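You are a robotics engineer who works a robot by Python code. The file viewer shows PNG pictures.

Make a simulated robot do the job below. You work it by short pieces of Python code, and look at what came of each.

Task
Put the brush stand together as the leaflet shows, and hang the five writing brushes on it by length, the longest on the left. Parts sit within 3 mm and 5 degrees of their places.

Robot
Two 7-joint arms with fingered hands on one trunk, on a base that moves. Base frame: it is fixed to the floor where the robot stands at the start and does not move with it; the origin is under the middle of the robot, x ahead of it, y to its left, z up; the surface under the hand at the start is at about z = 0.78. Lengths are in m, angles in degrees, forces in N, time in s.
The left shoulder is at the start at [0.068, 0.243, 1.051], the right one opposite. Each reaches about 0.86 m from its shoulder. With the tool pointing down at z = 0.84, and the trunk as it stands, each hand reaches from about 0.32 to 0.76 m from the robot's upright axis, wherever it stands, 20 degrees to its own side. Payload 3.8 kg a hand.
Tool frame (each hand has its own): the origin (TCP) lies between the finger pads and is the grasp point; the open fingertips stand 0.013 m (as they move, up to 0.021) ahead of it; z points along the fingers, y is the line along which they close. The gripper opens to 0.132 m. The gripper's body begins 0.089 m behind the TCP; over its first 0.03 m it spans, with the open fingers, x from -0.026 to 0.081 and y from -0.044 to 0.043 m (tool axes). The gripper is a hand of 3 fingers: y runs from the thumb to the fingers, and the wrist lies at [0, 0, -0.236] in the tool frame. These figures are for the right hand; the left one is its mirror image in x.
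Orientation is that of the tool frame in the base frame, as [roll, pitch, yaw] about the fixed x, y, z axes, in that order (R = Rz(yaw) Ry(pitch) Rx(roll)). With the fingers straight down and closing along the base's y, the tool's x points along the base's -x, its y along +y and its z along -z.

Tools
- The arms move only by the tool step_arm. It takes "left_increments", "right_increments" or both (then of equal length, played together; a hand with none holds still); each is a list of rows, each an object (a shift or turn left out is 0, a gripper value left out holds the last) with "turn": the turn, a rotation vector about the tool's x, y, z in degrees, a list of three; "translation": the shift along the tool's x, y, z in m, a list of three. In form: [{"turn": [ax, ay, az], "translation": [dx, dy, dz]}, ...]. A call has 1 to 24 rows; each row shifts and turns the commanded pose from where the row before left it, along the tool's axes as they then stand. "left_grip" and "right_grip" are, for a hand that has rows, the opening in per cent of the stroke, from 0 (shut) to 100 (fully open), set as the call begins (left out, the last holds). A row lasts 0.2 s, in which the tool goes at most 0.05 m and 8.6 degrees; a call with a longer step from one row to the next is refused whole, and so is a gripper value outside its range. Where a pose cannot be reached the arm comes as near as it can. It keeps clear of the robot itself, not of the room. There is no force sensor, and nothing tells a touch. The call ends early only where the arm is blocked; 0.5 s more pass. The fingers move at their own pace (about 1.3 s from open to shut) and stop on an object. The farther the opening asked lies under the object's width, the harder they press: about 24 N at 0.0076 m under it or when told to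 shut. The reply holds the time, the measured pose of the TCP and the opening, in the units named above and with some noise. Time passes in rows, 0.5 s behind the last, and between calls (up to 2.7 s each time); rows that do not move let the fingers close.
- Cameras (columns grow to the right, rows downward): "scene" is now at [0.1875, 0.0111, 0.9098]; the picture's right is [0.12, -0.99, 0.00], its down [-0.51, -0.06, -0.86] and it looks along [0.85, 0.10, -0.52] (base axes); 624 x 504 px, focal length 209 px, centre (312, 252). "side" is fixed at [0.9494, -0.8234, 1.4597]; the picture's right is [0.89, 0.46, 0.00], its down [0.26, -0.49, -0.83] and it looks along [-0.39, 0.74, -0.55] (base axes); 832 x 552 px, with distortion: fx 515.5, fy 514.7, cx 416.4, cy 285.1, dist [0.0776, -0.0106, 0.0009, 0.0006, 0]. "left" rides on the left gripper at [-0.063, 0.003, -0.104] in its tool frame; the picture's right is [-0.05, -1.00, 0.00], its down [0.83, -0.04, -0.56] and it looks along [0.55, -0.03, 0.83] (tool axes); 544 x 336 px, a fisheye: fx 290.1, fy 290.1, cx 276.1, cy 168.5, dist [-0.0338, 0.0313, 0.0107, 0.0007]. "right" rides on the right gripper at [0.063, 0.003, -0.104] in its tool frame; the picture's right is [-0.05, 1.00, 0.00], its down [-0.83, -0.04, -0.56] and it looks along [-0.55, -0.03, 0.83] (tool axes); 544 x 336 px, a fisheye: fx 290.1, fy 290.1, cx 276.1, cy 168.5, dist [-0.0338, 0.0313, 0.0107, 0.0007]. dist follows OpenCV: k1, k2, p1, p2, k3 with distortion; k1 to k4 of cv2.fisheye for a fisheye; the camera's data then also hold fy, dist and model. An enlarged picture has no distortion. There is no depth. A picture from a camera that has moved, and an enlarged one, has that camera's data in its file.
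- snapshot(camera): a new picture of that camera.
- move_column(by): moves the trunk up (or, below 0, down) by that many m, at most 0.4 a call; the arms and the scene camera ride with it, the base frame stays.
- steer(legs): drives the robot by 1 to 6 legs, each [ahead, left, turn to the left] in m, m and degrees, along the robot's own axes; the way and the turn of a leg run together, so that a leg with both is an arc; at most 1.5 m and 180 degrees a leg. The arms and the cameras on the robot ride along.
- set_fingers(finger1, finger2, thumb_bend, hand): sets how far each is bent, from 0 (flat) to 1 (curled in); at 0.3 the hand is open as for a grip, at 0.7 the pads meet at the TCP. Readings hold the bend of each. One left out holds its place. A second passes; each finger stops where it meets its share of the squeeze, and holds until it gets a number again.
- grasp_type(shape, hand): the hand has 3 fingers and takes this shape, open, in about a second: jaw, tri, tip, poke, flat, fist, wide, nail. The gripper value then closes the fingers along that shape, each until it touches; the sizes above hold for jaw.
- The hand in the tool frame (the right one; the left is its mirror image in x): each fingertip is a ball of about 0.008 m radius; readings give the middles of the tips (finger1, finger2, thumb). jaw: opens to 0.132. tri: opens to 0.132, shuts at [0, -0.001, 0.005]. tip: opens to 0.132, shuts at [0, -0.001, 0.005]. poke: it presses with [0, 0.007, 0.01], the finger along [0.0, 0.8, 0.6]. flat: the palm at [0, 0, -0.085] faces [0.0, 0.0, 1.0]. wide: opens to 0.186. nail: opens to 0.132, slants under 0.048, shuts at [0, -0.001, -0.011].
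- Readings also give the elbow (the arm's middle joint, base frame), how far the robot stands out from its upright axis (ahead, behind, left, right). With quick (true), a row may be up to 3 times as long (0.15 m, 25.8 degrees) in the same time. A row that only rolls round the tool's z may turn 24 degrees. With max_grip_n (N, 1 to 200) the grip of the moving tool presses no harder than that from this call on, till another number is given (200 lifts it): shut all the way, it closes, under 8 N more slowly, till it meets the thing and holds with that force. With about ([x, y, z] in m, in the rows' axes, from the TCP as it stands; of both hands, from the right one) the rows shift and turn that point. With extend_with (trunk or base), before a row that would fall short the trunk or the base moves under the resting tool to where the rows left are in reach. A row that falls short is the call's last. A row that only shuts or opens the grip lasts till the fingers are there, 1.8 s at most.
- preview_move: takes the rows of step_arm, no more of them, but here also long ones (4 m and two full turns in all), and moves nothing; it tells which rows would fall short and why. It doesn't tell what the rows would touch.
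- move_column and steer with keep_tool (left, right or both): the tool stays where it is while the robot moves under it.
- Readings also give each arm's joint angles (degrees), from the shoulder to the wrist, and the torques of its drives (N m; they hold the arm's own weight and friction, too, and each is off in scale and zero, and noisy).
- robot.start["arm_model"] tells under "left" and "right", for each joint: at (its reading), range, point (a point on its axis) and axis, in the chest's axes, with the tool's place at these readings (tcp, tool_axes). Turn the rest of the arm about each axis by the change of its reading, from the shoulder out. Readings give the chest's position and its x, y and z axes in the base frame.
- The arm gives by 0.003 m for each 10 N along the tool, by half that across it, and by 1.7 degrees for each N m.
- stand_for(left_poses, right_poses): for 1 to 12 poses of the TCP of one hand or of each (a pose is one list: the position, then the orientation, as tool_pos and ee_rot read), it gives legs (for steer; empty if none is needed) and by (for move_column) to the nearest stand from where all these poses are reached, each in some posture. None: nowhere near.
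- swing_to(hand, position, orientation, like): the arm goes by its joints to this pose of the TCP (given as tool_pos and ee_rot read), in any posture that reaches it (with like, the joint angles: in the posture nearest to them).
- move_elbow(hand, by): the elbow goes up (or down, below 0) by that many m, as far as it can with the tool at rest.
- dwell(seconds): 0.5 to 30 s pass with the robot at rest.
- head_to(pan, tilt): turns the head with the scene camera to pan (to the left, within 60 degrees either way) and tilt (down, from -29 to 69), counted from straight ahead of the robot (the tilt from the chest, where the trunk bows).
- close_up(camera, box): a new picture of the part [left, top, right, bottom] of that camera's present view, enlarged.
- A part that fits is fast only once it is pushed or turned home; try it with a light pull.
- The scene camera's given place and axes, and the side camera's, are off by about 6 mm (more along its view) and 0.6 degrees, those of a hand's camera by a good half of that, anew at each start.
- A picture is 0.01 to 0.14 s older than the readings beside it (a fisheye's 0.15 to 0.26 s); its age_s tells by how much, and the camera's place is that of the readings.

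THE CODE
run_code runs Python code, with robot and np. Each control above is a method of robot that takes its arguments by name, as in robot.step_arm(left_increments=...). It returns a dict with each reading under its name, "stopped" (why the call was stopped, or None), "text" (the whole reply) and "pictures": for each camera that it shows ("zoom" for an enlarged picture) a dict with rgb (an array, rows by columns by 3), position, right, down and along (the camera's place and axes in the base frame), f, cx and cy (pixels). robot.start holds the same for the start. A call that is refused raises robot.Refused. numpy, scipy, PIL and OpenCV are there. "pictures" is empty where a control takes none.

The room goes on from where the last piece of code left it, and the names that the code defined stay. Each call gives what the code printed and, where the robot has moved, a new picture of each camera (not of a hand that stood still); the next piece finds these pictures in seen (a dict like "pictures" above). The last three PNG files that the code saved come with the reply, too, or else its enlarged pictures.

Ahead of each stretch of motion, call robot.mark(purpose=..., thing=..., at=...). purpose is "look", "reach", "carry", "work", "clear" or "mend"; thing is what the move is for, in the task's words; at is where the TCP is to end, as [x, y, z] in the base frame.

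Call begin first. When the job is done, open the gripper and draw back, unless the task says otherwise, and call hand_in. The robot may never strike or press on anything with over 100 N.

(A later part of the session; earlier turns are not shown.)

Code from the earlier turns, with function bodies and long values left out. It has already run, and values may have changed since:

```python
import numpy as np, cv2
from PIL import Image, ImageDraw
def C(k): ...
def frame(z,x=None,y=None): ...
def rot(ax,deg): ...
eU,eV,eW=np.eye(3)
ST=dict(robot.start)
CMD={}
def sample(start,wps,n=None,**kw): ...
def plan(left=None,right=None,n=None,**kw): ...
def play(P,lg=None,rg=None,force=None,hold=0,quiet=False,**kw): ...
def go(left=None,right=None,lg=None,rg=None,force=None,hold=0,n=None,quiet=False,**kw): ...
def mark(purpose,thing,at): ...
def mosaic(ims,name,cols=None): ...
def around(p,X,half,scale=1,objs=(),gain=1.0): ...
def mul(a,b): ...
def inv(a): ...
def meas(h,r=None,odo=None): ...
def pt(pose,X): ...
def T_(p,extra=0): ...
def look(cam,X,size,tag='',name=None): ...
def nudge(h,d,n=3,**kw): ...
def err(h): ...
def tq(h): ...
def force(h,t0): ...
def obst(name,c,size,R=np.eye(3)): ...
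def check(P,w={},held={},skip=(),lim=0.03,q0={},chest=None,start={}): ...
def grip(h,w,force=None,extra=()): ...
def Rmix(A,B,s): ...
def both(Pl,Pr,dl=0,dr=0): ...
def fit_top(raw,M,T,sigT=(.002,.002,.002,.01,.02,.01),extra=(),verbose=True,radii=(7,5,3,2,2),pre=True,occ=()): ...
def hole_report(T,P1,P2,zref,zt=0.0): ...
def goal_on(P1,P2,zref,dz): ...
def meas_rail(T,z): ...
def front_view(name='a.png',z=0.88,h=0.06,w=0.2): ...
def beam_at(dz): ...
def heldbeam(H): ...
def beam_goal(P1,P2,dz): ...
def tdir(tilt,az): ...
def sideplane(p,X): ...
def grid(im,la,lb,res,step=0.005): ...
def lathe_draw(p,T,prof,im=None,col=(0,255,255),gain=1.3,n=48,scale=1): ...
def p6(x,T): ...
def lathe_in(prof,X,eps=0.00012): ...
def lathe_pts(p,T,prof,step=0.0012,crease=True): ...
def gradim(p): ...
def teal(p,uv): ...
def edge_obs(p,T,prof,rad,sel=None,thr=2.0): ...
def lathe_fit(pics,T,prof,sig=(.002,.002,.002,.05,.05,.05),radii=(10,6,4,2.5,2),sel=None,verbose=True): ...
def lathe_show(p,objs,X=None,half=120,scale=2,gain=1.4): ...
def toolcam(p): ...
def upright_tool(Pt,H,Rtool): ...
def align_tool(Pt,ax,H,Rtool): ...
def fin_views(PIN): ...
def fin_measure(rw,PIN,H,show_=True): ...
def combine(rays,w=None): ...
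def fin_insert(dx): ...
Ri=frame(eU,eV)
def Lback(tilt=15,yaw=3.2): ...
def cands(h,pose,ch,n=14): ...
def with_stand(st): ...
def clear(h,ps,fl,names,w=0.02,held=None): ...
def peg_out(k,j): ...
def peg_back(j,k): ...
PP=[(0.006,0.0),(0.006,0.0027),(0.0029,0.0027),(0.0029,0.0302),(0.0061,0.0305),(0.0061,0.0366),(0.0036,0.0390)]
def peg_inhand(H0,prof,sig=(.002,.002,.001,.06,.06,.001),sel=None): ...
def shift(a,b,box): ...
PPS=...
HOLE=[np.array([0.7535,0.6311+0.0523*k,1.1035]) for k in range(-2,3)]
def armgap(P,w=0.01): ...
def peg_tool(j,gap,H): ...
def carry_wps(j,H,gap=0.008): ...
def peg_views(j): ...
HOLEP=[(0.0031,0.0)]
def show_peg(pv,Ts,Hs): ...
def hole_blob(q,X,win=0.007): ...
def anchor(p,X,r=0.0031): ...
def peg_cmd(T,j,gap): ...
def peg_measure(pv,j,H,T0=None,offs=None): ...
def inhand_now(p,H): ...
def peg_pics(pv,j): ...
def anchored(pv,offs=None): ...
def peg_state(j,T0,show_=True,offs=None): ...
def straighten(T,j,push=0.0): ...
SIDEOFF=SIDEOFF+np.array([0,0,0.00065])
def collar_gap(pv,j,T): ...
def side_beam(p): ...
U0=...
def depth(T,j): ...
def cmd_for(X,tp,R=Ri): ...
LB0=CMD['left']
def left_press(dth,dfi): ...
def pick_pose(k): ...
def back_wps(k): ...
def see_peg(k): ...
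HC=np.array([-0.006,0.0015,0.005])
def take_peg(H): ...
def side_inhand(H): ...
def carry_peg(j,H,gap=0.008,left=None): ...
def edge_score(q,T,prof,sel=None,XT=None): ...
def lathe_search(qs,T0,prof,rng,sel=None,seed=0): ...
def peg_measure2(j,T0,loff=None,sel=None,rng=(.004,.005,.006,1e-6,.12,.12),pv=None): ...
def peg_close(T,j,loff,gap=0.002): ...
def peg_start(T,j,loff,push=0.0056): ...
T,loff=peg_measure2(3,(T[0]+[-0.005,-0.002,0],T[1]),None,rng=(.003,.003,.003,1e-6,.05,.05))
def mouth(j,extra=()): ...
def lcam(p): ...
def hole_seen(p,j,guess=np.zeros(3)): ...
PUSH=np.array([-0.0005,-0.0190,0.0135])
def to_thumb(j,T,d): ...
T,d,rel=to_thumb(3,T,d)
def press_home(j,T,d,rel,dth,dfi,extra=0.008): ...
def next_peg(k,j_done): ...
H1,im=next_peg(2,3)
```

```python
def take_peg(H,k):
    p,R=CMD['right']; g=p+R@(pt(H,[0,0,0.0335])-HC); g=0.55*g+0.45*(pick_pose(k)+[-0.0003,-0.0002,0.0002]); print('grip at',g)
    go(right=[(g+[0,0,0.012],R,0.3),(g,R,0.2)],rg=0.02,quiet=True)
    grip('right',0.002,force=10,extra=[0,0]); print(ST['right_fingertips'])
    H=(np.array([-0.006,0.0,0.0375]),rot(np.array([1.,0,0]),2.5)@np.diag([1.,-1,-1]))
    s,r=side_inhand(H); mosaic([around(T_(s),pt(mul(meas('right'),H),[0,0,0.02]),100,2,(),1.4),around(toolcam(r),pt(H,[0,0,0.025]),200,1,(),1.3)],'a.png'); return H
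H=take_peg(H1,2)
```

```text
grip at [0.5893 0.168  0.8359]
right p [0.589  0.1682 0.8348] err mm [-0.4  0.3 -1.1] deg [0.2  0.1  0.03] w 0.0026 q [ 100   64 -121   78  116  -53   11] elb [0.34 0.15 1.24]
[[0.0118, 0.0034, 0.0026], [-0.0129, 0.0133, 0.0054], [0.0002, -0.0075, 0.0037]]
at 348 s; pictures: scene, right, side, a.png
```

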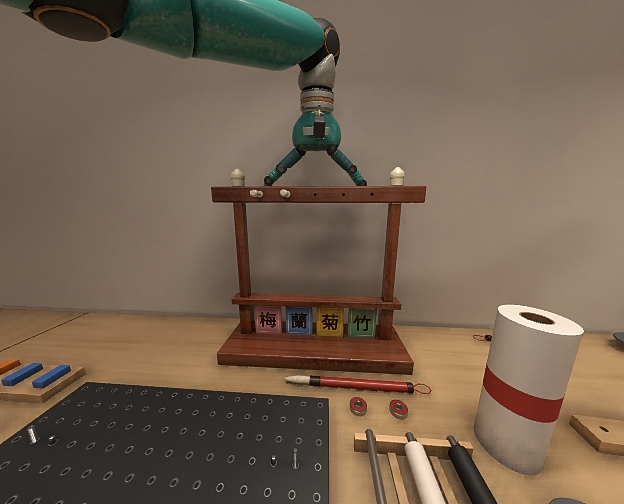

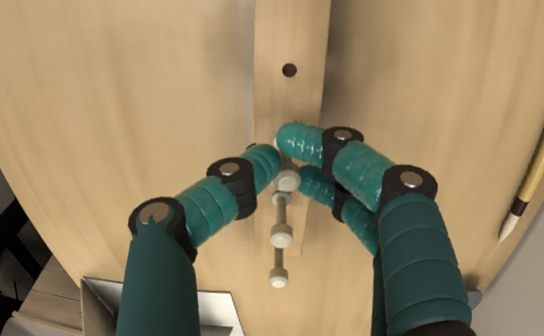

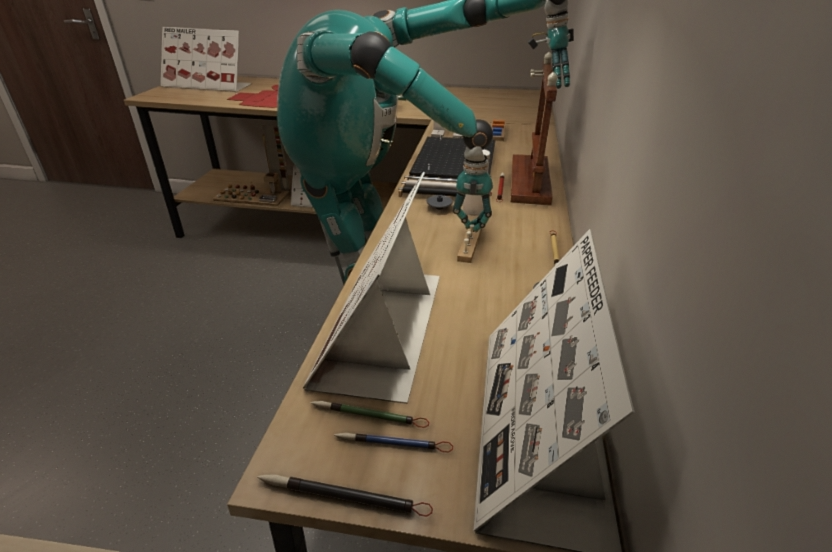

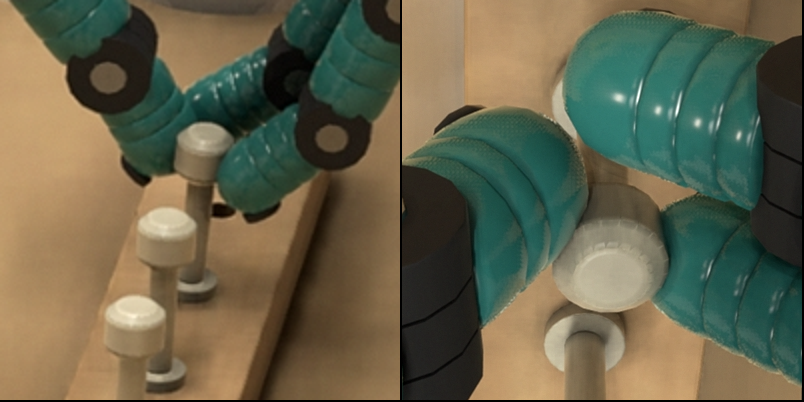

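```python
def H_eff(): return (np.array([-0.0078,-0.0028,0.0375]),rot(np.array([1.,0,0]),2.0)@np.diag([1.,-1,-1]))
H=H_eff(); P=carry_peg(2,H,0.006)
mark('carry','peg',peg_tool(2,-0.004,H)[0])
play(P,hold=2)
T,loff=peg_measure2(2,mul(CMD['right'],H)); print(ST['right_fingertips'])
```

```text
right 20 rows; ik err 0.0 q end [ 113.   19. -104.  105.    6.  -95.  122.] J5 5.0 118.0 J6 -97.0 -46.0 J7 11.0 124.0 {'table': (7, 0), 'beam': (4, 19), 'pegs': (-27, 0), 'peg3': (20, 19)}
  arms apart 40 19
38
right p [0.6999 0.6379 1.1037] err mm [ 2.8 -1.  -1.3] deg [0.1  0.1  0.03] w 0.0025 q [ 117   18 -108  105   10  -94  127] elb [0.44 0.4  1.27]
left hole seen off by [ 1.42 -1.    0.54]
[np.float64(20.1), np.float64(20.1), np.float64(20.1)]
[(79, 0.7), (110, 0.5)] sd [0.03 0.03 0.09 2.84 0.38]
tip-hole mm [-5.43  2.08 -2.89] axis deg v,z [ 4.07 -2.31]
[[0.0118, 0.0018, 0.0028], [-0.0119, 0.0124, 0.0065], [0.0002, -0.0075, 0.0037]]
at 353 s; pictures: scene, right, side, a.png
```

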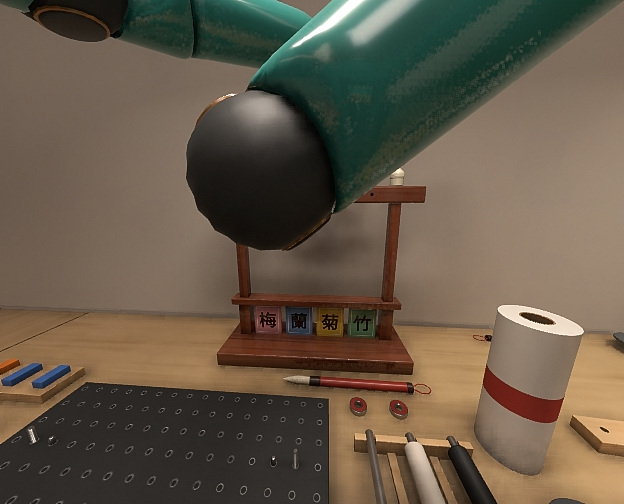

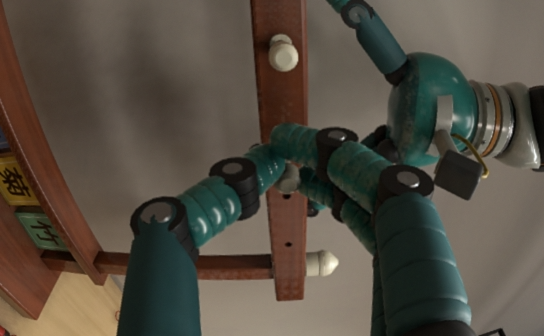

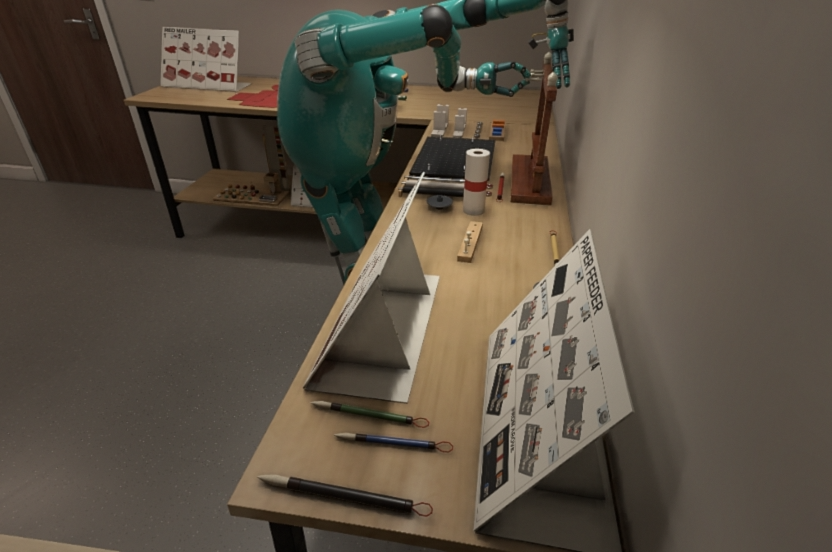

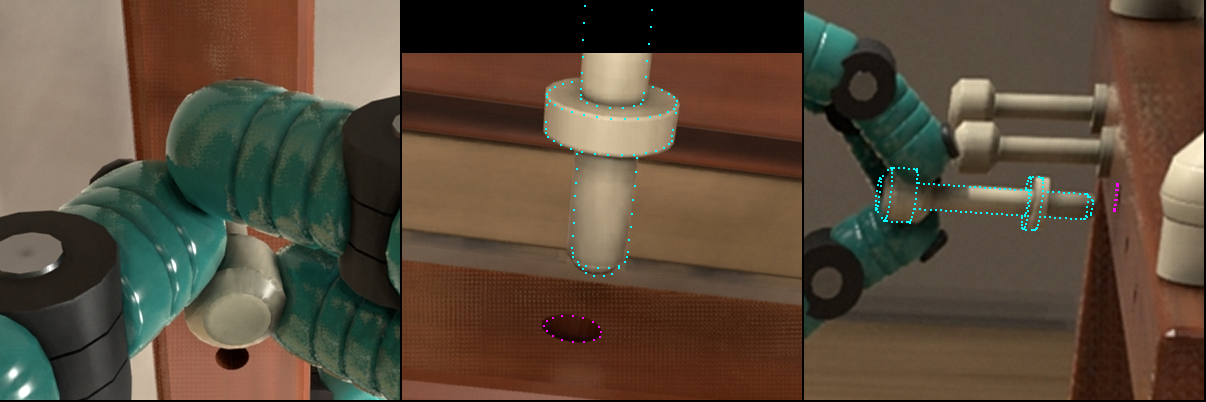

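```python
def peg_close(T,j,gap=0.0014):
    c_,Hc=peg_cmd(T,j,gap); p,R=CMD['right']; a=c_[0]-eU*0.0028
    play({'right':[((p+a)/2,Rmix(R,c_[1],0.5)),(a,c_[1]),(c_[0]-eU*0.0014,c_[1]),c_]},quiet=True); print(err('right'))
    return peg_measure2(j,mul(c_,Hc),None,rng=(.003,.003,.003,1e-6,.05,.05))
T,loff2=peg_close(T,2)
```

```text
[ 0.4697 -0.0408 -2.533 ]
left hole seen off by [ 1.18 -0.79  0.46]
[np.float64(19.6), np.float64(19.6), np.float64(19.6)]
[(90, 0.6), (111, 1.05)] sd [0.03 0.03 0.1  2.85 0.3 ]
tip-hole mm [-3.5  -0.96  0.59] axis deg v,z [-2.38  0.74]
at 354 s; pictures: scene, right, side, a.png
```

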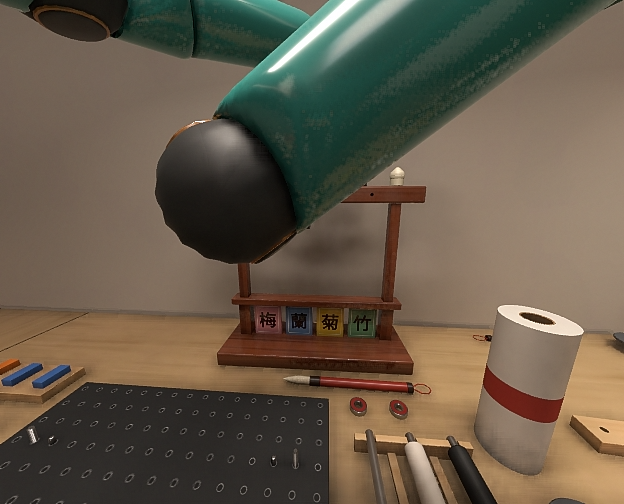

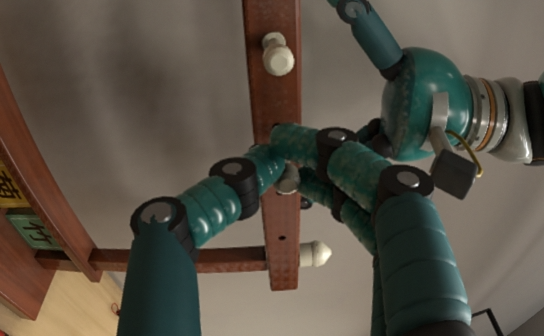

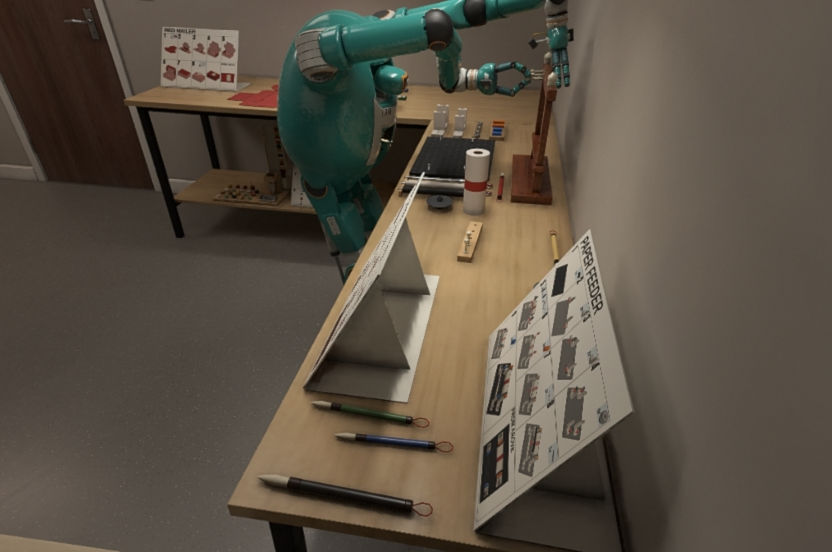

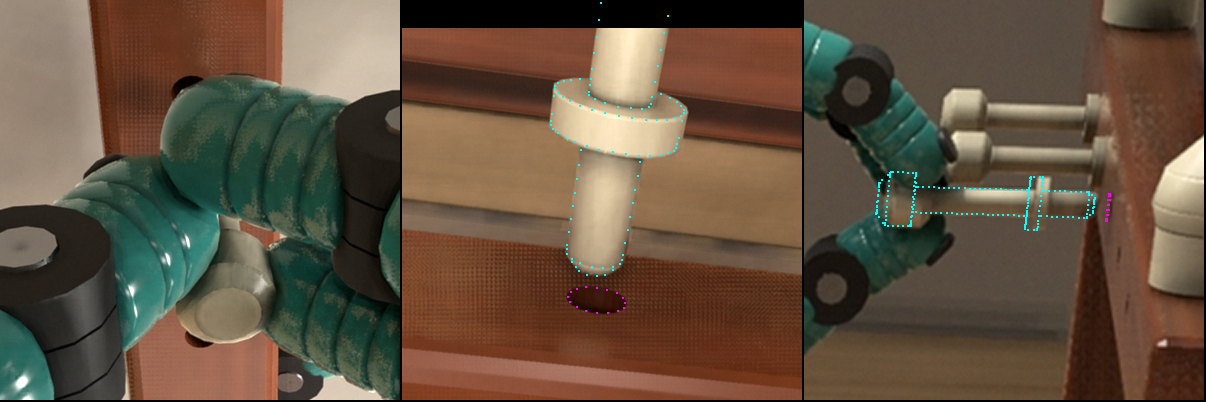

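```python
def peg_measure3(j,T0,loff=None,sel=None,rng=(.003,.003,.003,.06,.06)):
    pv=peg_views(j); q=T_(pv[2]); qs_=dict(q,position=q['position']-SIDEOFF)
    ql=anchor(pv[1],HOLE[j]) if loff is None else dict(T_(pv[1]),position=T_(pv[1])['position']-loff)
    off=T_(pv[1])['position']-ql['position']; s2=(lambda X:(X[:,2]<0.024)&(sel(X) if sel else True)); e=1e-6
    T=T0
    for it in range(2):
        k=1 if it==0 else 0.3
        T=max([lathe_search([qs_],T,PPS,(rng[0]*k,e,rng[2]*k,e,rng[3]*k,e),s2,seed=s) for s in range(2)],key=lambda a:a[1])[0]
        A=lathe_fit([qs_],T,PPS,sig=(.001,e,.001,e,.02,e),radii=(2,1.5),sel=s2,verbose=it==1)
        B=max([lathe_search([ql],A,PPS,(.0015,rng[1]*k,e,e,e,rng[4]*k),s2,seed=s) for s in range(2)],key=lambda a:a[1])[0]
        B=lathe_fit([ql],B,PPS,sig=(.001,.001,e,e,e,.03),radii=(3,2),sel=sel,verbose=it==1); T=(np.array([A[0][0],B[0][1],B[0][2]]),B[1])
    tip=pt(T,[0,0,-0.0129])-HOLE[j]; print('tip-hole mm',(tip*1000).round(2),'axis deg v,z',np.degrees(-T[1][1:,2]).round(2),'left says u',round((B[0][0]-A[0][0])*1000,2))
    Hn=(HOLE[j],frame(-eU,eW))
    mosaic([around(T_(pv[0]),pt(T,[0,0,0.012]),200,1,(),1.5),lathe_show(ql,[(B,PPS),(Hn,HOLEP)],pt(T,[0,0,-0.006]),200,1,1.5),lathe_show(qs_,[(A,PPS),(Hn,HOLEP)],pt(T,[0,0,0.0]),66,3,1.5)],'a.png',cols=3)
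    return T,off
T,loff=peg_measure3(2,T)
```

```text
left hole seen off by [ 1.2  -0.74  0.47]
[(129, 0.29)] sd [0.09 0.   0.09 0.   0.42]
[(86, 0.87)] sd [0.02 0.03 0.   0.   0.  ]
tip-hole mm [-1.7  -0.94  0.82] axis deg v,z [-2.05  1.89] left says u -1.67
at 354 s; pictures: a.png
```

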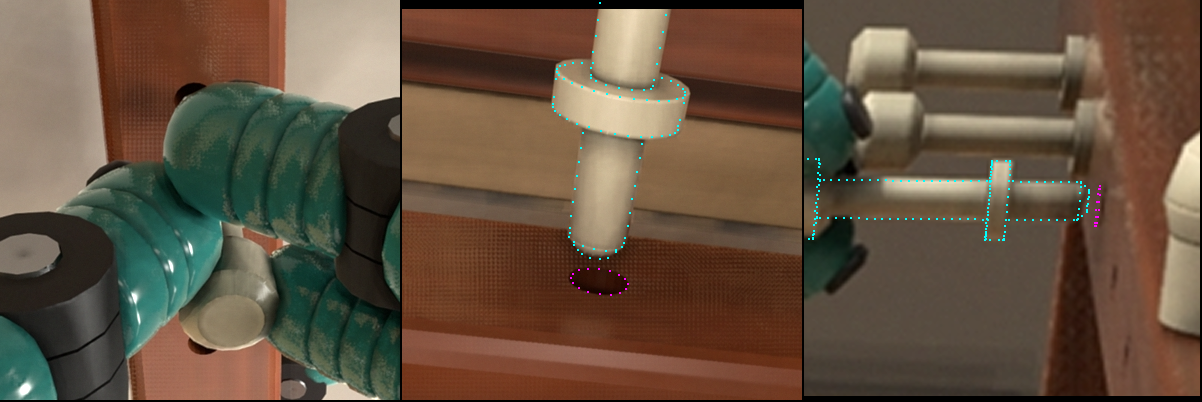

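```python
sz=look('side',HOLE[2]-eU*0.01,0.05); q=T_(sz); q=dict(q,position=q['position']-SIDEOFF)
objs=[((HOLE[j],frame(-eU,eW)),PPS[2:]) for j in (3,4)]+[((HOLE[j],frame(-eU,eW)),HOLEP) for j in (0,1,2)]
a=lathe_show(q,objs,HOLE[2]-eU*0.015,70,5,2.0); b=lathe_show(q,[],HOLE[2]-eU*0.015,70,5,2.0) if False else around(q,HOLE[2]-eU*0.015,70,5,(),2.2)
for j in (3,4):
    A=lathe_fit([q],(HOLE[j],frame(-eU,eW)),PPS[2:],sig=(.001,1e-6,.001,1e-6,.02,1e-6),radii=(4,2,1.5),sel=lambda X:X[:,2]<0.025); print((A[0]-HOLE[j])*1000,np.degrees(-A[1][2,2]))
mosaic([a,b],'a.png')
```

```text
[(90, 0.26)] sd [0.11 0.   0.15 0.   0.57]
[ 1.1463 -0.      0.0686] 0.4991982956201564
[(90, 0.3)] sd [0.13 0.   0.15 0.   0.58]
[ 1.1133 -0.     -0.0279] -0.11073982154879271
at 354 s; pictures: a.png
```

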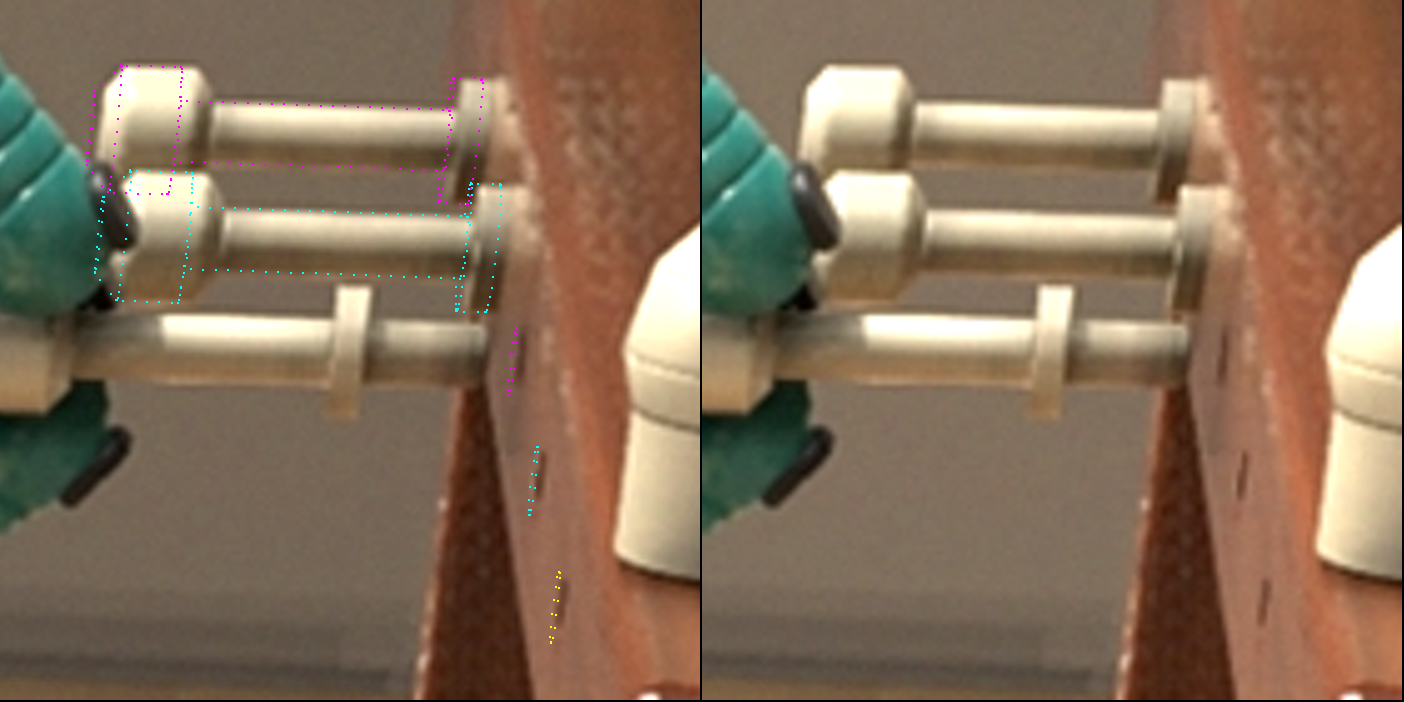

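```python
SIDEOFF=SIDEOFF+np.array([0.001,0,0])
def to_mouth(j,dv,dz,gap):
    p,R=CMD['right']; t0=tq('right'); a=p+np.array([gap*0.3,dv,dz]); b=p+np.array([gap+0.0014,dv,dz])
    play({'right':[(a,R),(a+(b-a)*0.35,R),(a+(b-a)*0.7,R),(b,R)]},quiet=True); print(force('right',t0),err('right'),side_beam(None)-U0); mouth(j); return t0
t0=to_mouth(2,0.0008,-0.0006,0.0031)
```

```text
[0.  0.  0.1] [ 0.2958  0.1667 -1.633 ] [0.0002 0.0003]
at 356 s; pictures: scene, right, side, a.png
```

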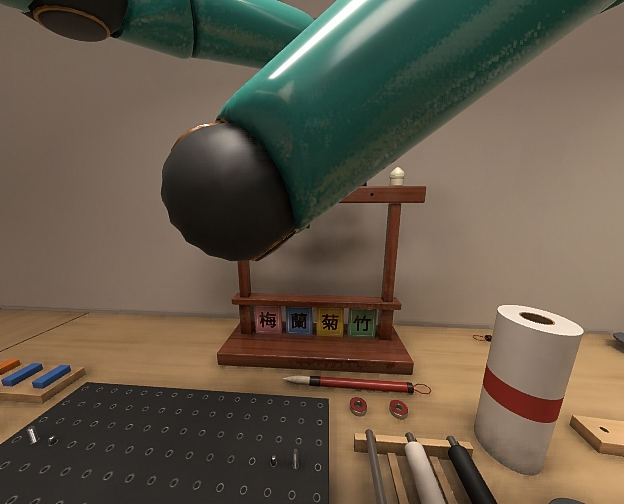

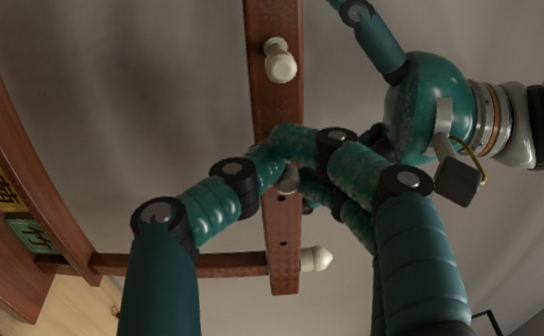

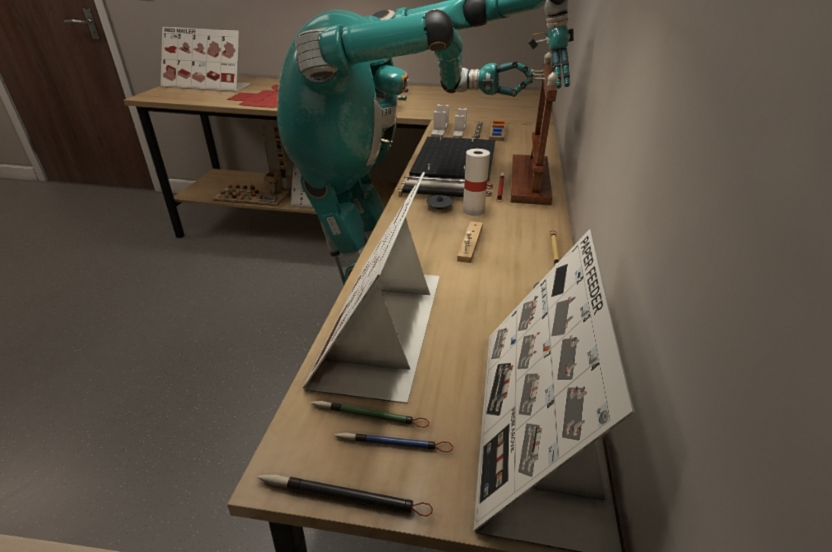

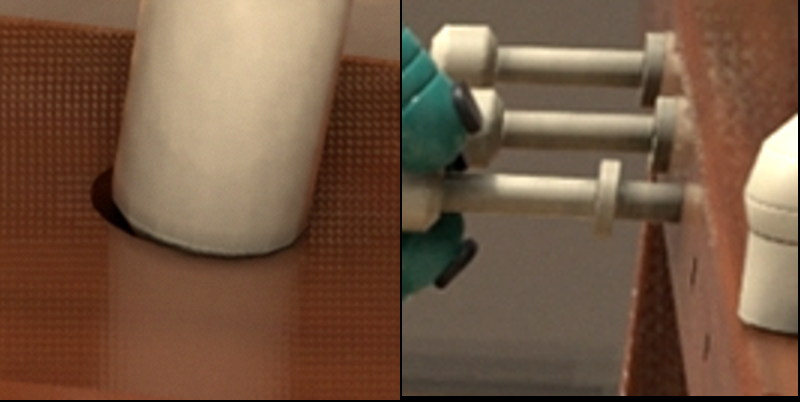

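```python
def push_start(j,T,dv=0,push=0.0052):
    mark('work','peg',CMD['right'][0]+eU*push)
    nudge('right',[push,dv,0],3,quiet=True); print(force('right',t0),err('right'))
    T,_=peg_measure3(j,(HOLE[j]-eU*(0.0129-0.005),T[1]),loff,sel=lambda X:X[:,2]>-0.007,rng=(.004,.003,.002,.1,.1)); return T,depth(T,j)
T,d=push_start(2,T,-0.0003)
for name,Rq in (('level',Ri),('pitch -8',rot(eV,-8)@Ri),('roll 25',rot(eU,25)@Ri),('roll -25',rot(eU,-25)@Ri)):
    e_=HOLE[2]-eU*0.032-Rq@PUSH; ps=sample(CMD['right'],[(e_-eU*0.02,Rq),(e_,Rq)]); print(name,armgap(ps,0.02)[-3:],end=' '); check({'right':ps},{'right':0.02})
```

```text
[ 1.8 -0.2  0.2] [-2.4985  0.1023 -1.233 ]
[(98, 0.26)] sd [0.1  0.   0.13 0.   0.5 ]
[(56, 0.49)] sd [0.03 0.05 0.   0.   0.  ]
tip-hole mm [ 8.31 -0.33  0.23] axis deg v,z [-2.07  1.25] left says u -0.15
beam back mm [1.8 1.7] depth mm 6.5
level [26, 13] right 2 rows; ik err 0.0 q end [ 118.   21. -105.  105.   12.  -90.  124.] J5 12.0 12.0 J6 -95.0 -90.0 J7 124.0 125.0 {}
  arms apart 13 1
pitch -8 [32, 21] right 2 rows; ik err 0.0 q end [ 117.   18. -110.  103.    5.  -96.  128.] J5 5.0 6.0 J6 -99.0 -96.0 J7 128.0 128.0 {}
  arms apart 21 1
roll 25 [24, 24, 13] right 5 rows; ik err 0.0 q end [111.  24. -98. 106.   6. -91. 141.] J5 6.0 10.0 J6 -96.0 -91.0 J7 128.0 141.0 {'peg3': (23, 0)}
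  arms apart 13 4
roll -25 [24, 23, 13] right 5 rows; ik err 0.0 q end [ 125.   18. -112.  104.   18.  -88.  107.] J5 11.0 18.0 J6 -96.0 -88.0 J7 107.0 123.0 {'peg3': (19, 0)}
  arms apart 13 4
at 357 s; pictures: scene, right, side, a.png
```

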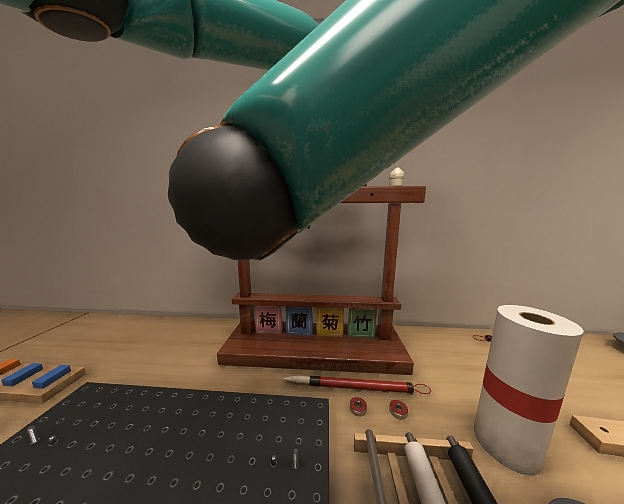

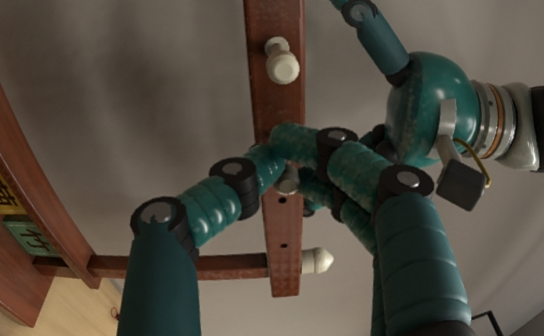

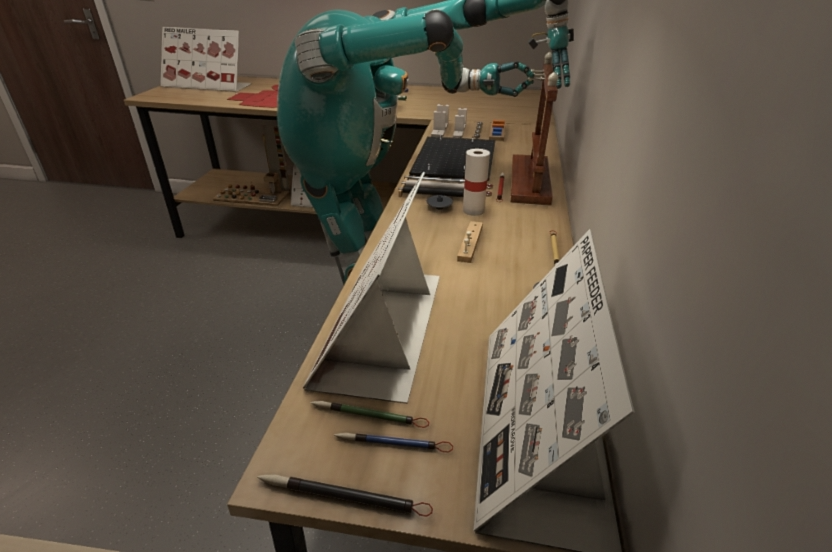

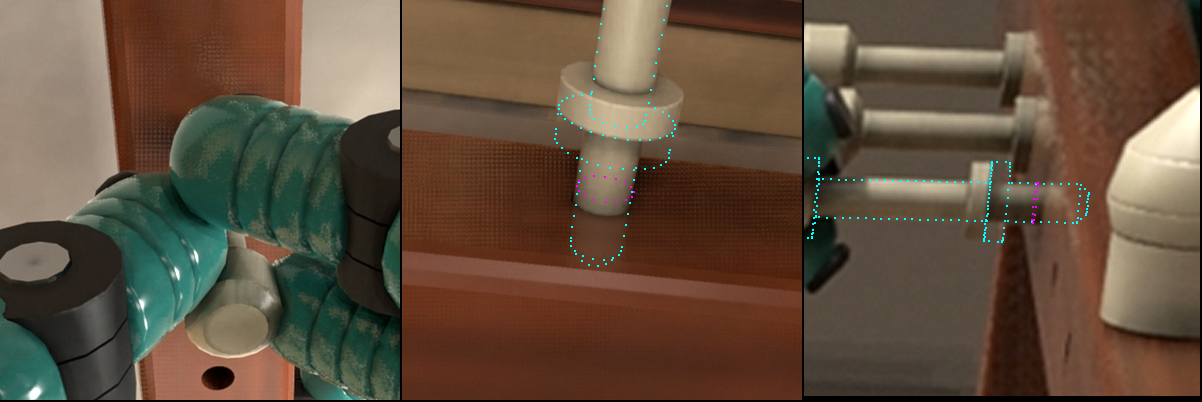

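```python
def to_thumb(j,T,d,Rq=Ri,dz=0.0):
    p,R=CMD['right']; hd=pt(T,[0,0,0.039]); hd[0]=HOLE[j][0]-(0.0519-d); hd[1:]=HOLE[j][1:]+(hd[1:]-HOLE[j][1:])*0.7
    go(right=[(p-eU*0.003,R,0.1)],n=2,rg=0.02,quiet=True)
    p2=hd-eU*0.0035-Rq@PUSH+np.array([0.0008,-0.0005,0.002+dz])
    go(right=[(np.array([p2[0]-0.001,p[1],p[2]+0.003]),Rmix(R,Rq,0.5),0.25),(p2,Rq,0.2)],quiet=True)
    T,_=peg_measure3(j,(HOLE[j]-eU*(0.0129-d),T[1]),loff,sel=lambda X:X[:,2]>-0.007,rng=(.0015,.003,.002,.1,.1)); d=depth(T,j)
    pv=peg_views(j); rel=pt(mul(inv(meas('right')),T),[0,0,0.039]); print('head end in tool',(rel*1000).round(1))
    mosaic([Image.open('a.png'),peg_pics(pv,j)[2]],'a.png',cols=2); return T,d,rel
T,d,rel=to_thumb(2,T,0.0036,rot(eV,-5)@Ri)
```

```text
[(97, 0.22)] sd [0.1  0.   0.12 0.   0.5 ]
[(79, 0.75)] sd [0.03 0.04 0.   0.   0.  ]
tip-hole mm [ 3.97 -0.03 -0.39] axis deg v,z [-0.94 -0.43] left says u -0.15
beam back mm [0.2 0.3] depth mm 3.7
head end in tool [  0.5 -19.2  17.4]
at 359 s; pictures: scene, right, side, a.png
```

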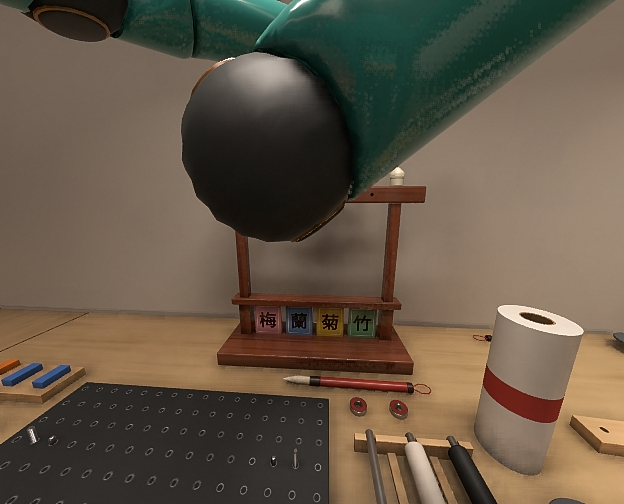

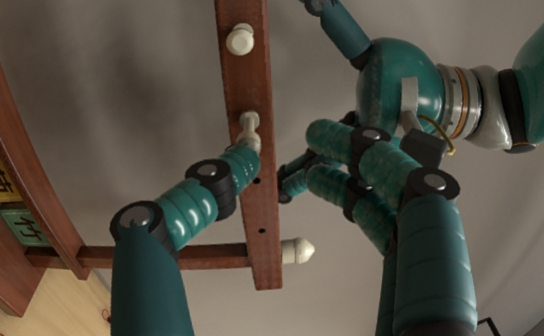

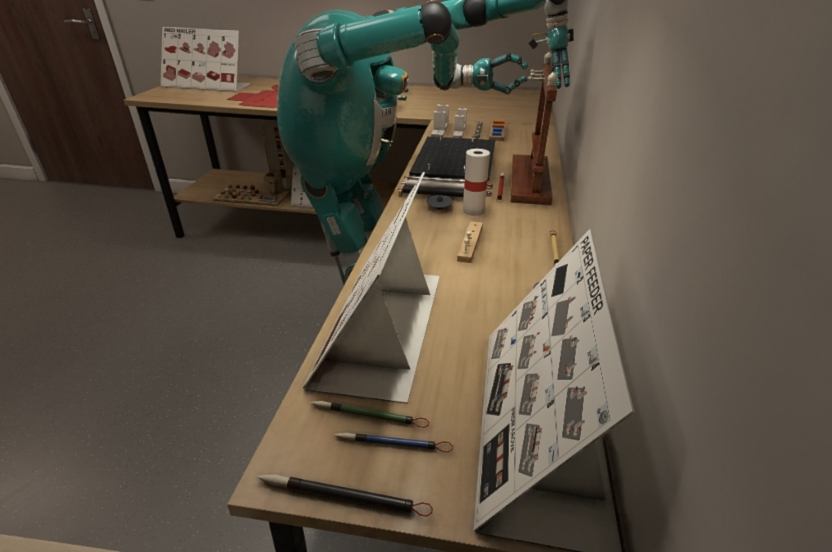

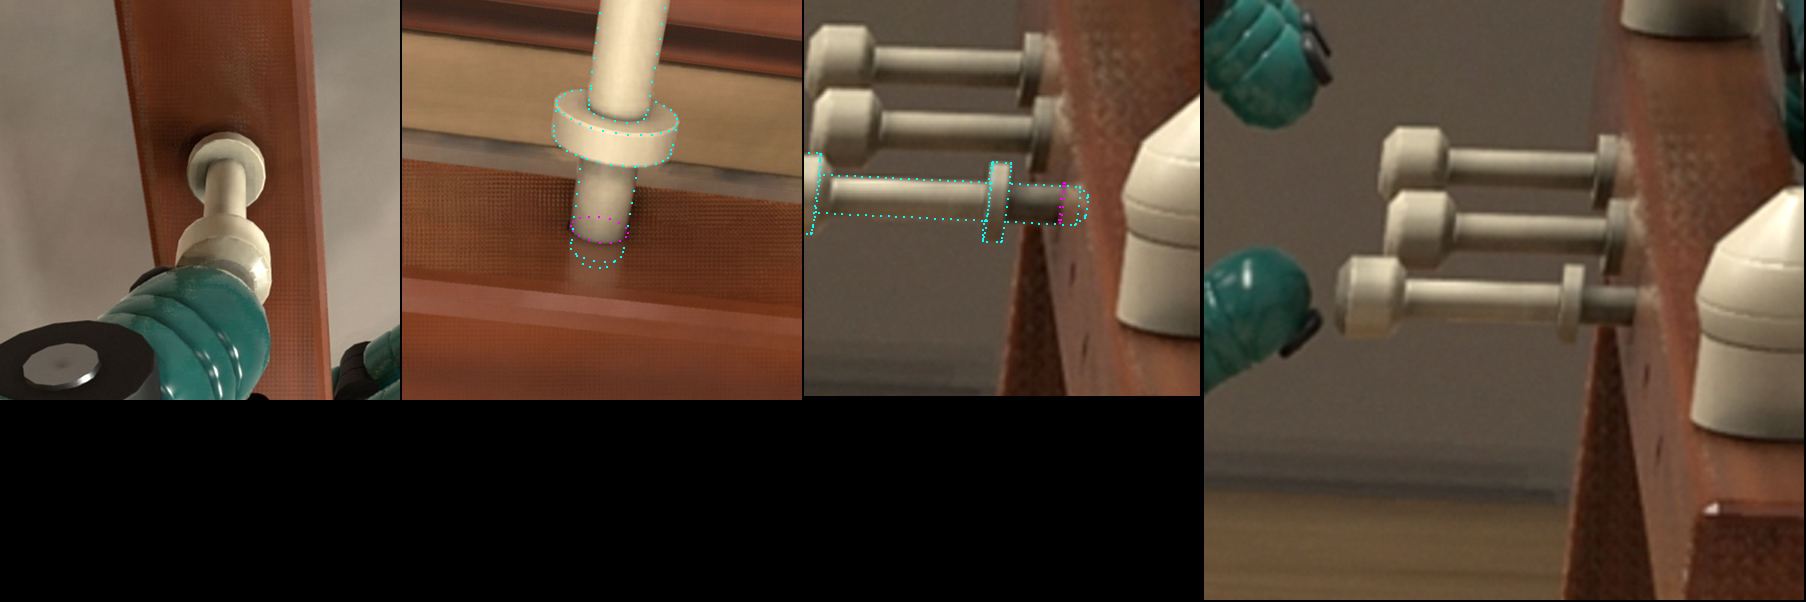

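```python
press_home(2,T,d,rel,0.0042,0.0042,0.007)
```

```text
[15.2  1.   2. ] [-13.1  -0.6  -1.4] [0.0024 0.0022]
at 361 s; pictures: scene, right, side, a.png
```

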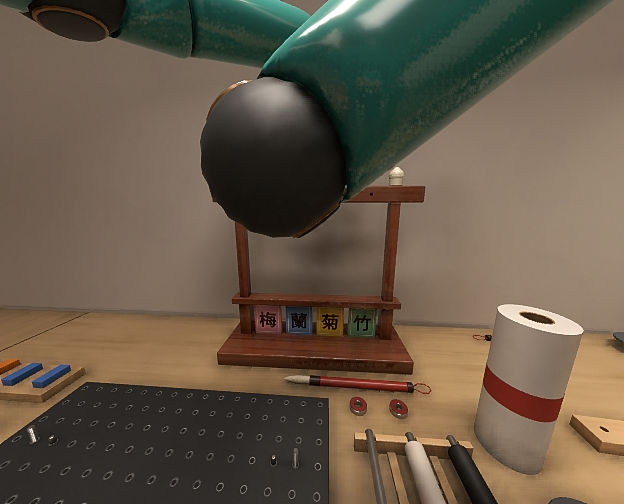

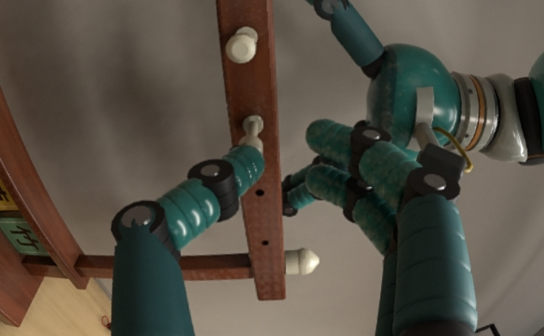

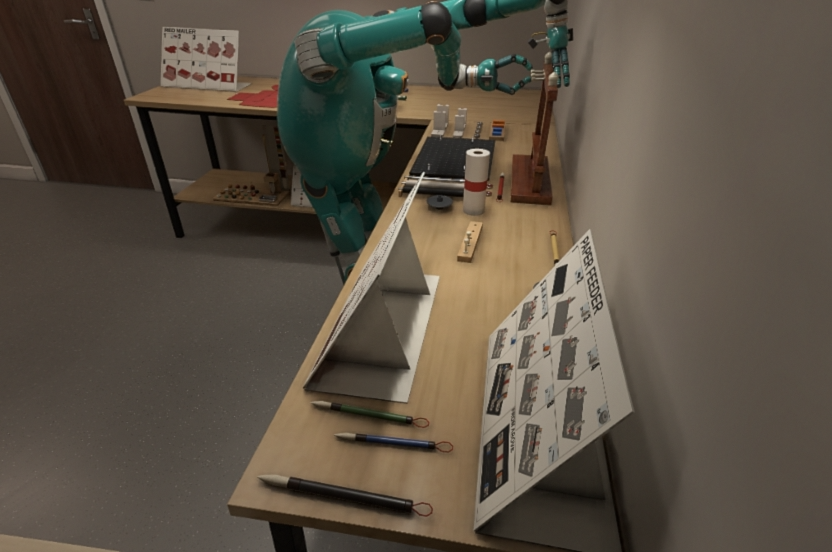

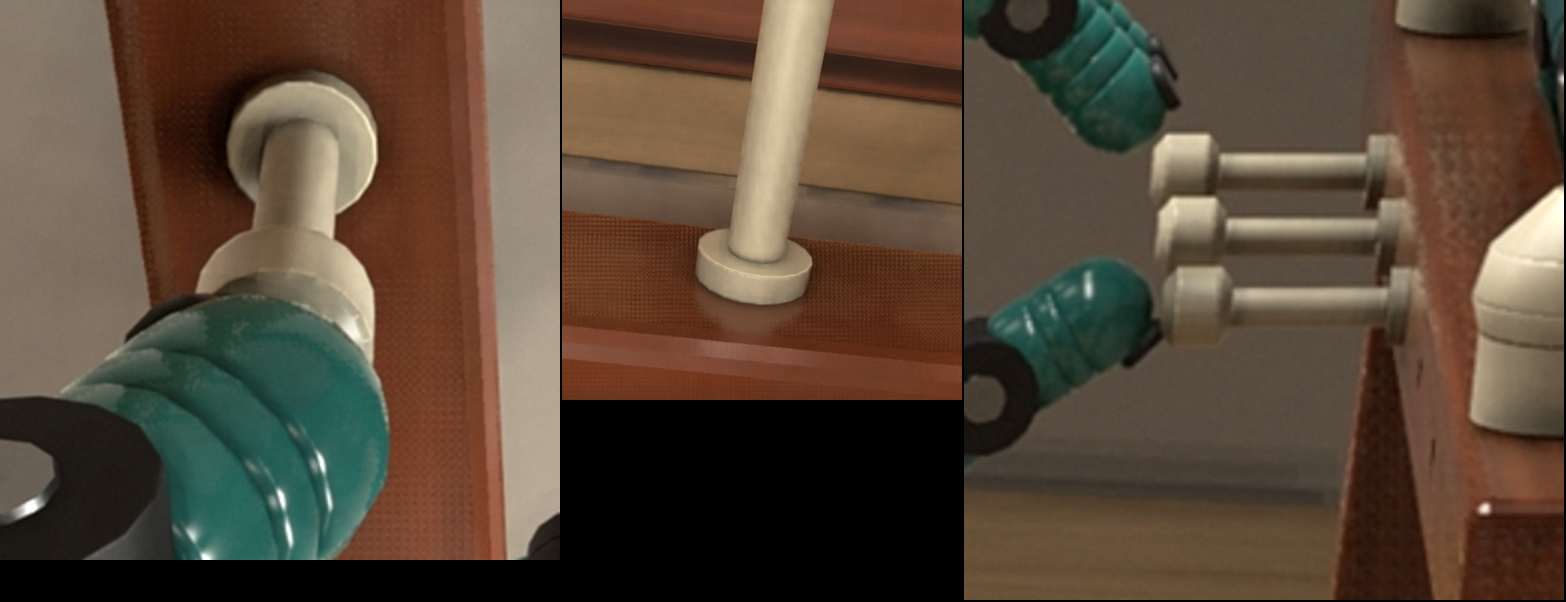

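```python
H1,im=next_peg(3,2)
dd=pt(H1,[0,0,0.0335])-(HC+[0,0,0.025]); print(dd*1000)
if np.abs(dd).max()<0.005: H=take_peg(H1,3)
else: mosaic([im],'a.png')
```

```text
right 21 rows; ik err 0.0 q end [ 102.   67. -122.   74.  120.  -56.    4.] J5 7.0 120.0 J6 -99.0 -41.0 J7 4.0 129.0 {'pegs': (8, 20), 'peg2': (-7, 0)}
  arms apart 15 0
14
[(150, 0.5)] sd [0.23 0.04 0.51 0.08 0.14]
peg (cmd frame) [0.584  0.1223 0.7975] [0.0054 0.0002] err [ 3.4121 -0.6292 -0.9   ]
[0.0004 0.0002]
[-0.9237 -4.4433 -1.1884]
grip at [0.5846 0.1286 0.8355]
right p [0.5842 0.1281 0.8339] err mm [-0.4 -0.5 -1.6] deg [-0.1   0.1  -0.07] w 0.0018 q [  99   66 -122   73  119  -54    4] elb [0.33 0.14 1.23]
[[0.0121, 0.0023, 0.0033], [-0.0119, 0.0128, 0.0053], [-0.0004, -0.0083, 0.0036]]
at 369 s; pictures: scene, right, side, a.png
```

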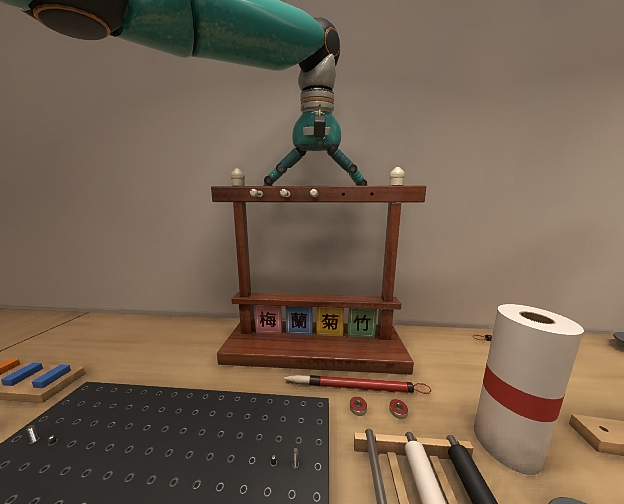

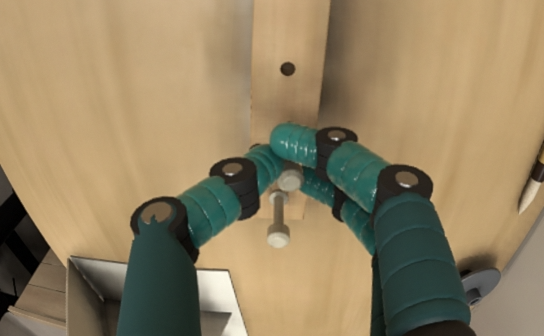

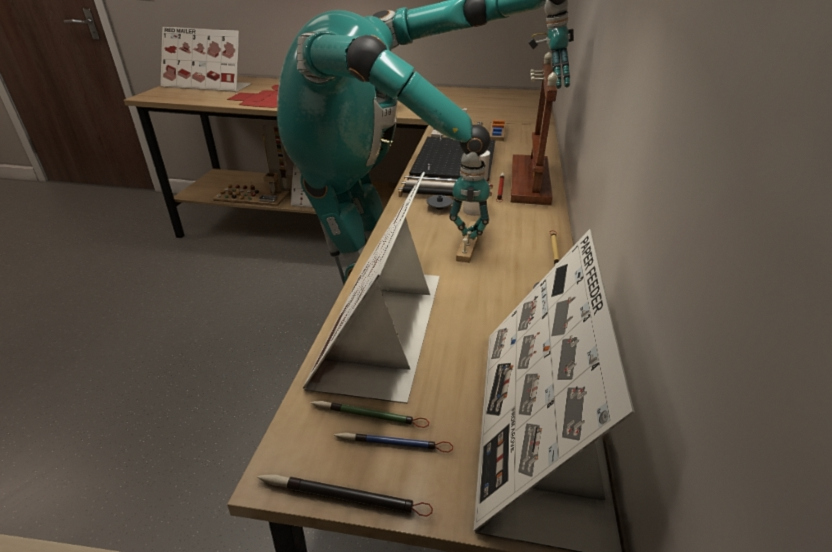

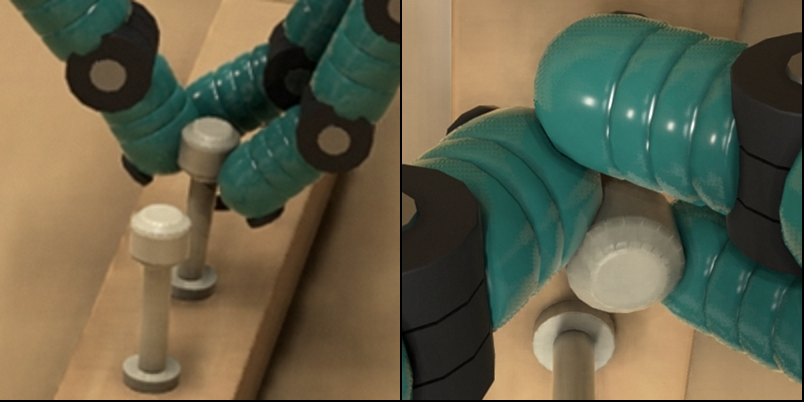

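```python
p,R=CMD['right']; mark('mend','peg',p+[-0.0025,0,0.002])
grip('right',0.016)
go(right=[(p+[-0.0025,0,0.002],R,0.1)],n=2,quiet=True)
Hq,qt=peg_inhand((HC+[0,0,0.0335],np.diag([1.,-1,-1])),PP); dd=pt(Hq,[0,0,0.0335])-HC; print(dd*1000)
im=lathe_show(qt,[(Hq,PP)],pt(Hq,[0,0,0.02]),200,1)
if np.abs(dd).max()<0.0016:
    grip('right',0.002,force=10,extra=[0,0]); print(ST['right_fingertips'])
s,r=side_inhand(H); mosaic([im,around(T_(s),pt(mul(meas('right'),H),[0,0,0.02]),100,2,(),1.4),around(toolcam(r),pt(H,[0,0,0.025]),200,1,(),1.3)],'a.png',cols=3)
```

```text
right p [0.5843 0.1283 0.8333] err mm [-0.3 -0.3 -2.2] deg [-0.1   0.1  -0.07] w 0.015 q [  99   66 -122   73  119  -54    4] elb [0.33 0.14 1.24]
[(161, 0.43)] sd [0.21 0.04 0.41 0.09 0.15]
in hand [-4.89  1.37 37.53] tilt deg [ 0.23 -0.17]
[ 1.2431 -0.2237 -0.9729]
right p [0.581  0.1289 0.8364] err mm [-1.1  0.3 -1.1] deg [-0.1   0.1  -0.07] w 0.0015 q [  99   66 -122   74  119  -54    4] elb [0.33 0.13 1.24]
[[0.012, 0.0016, 0.0033], [-0.0132, 0.0129, 0.0064], [0.0003, -0.0082, 0.0032]]
at 372 s; pictures: scene, side, a.png
```

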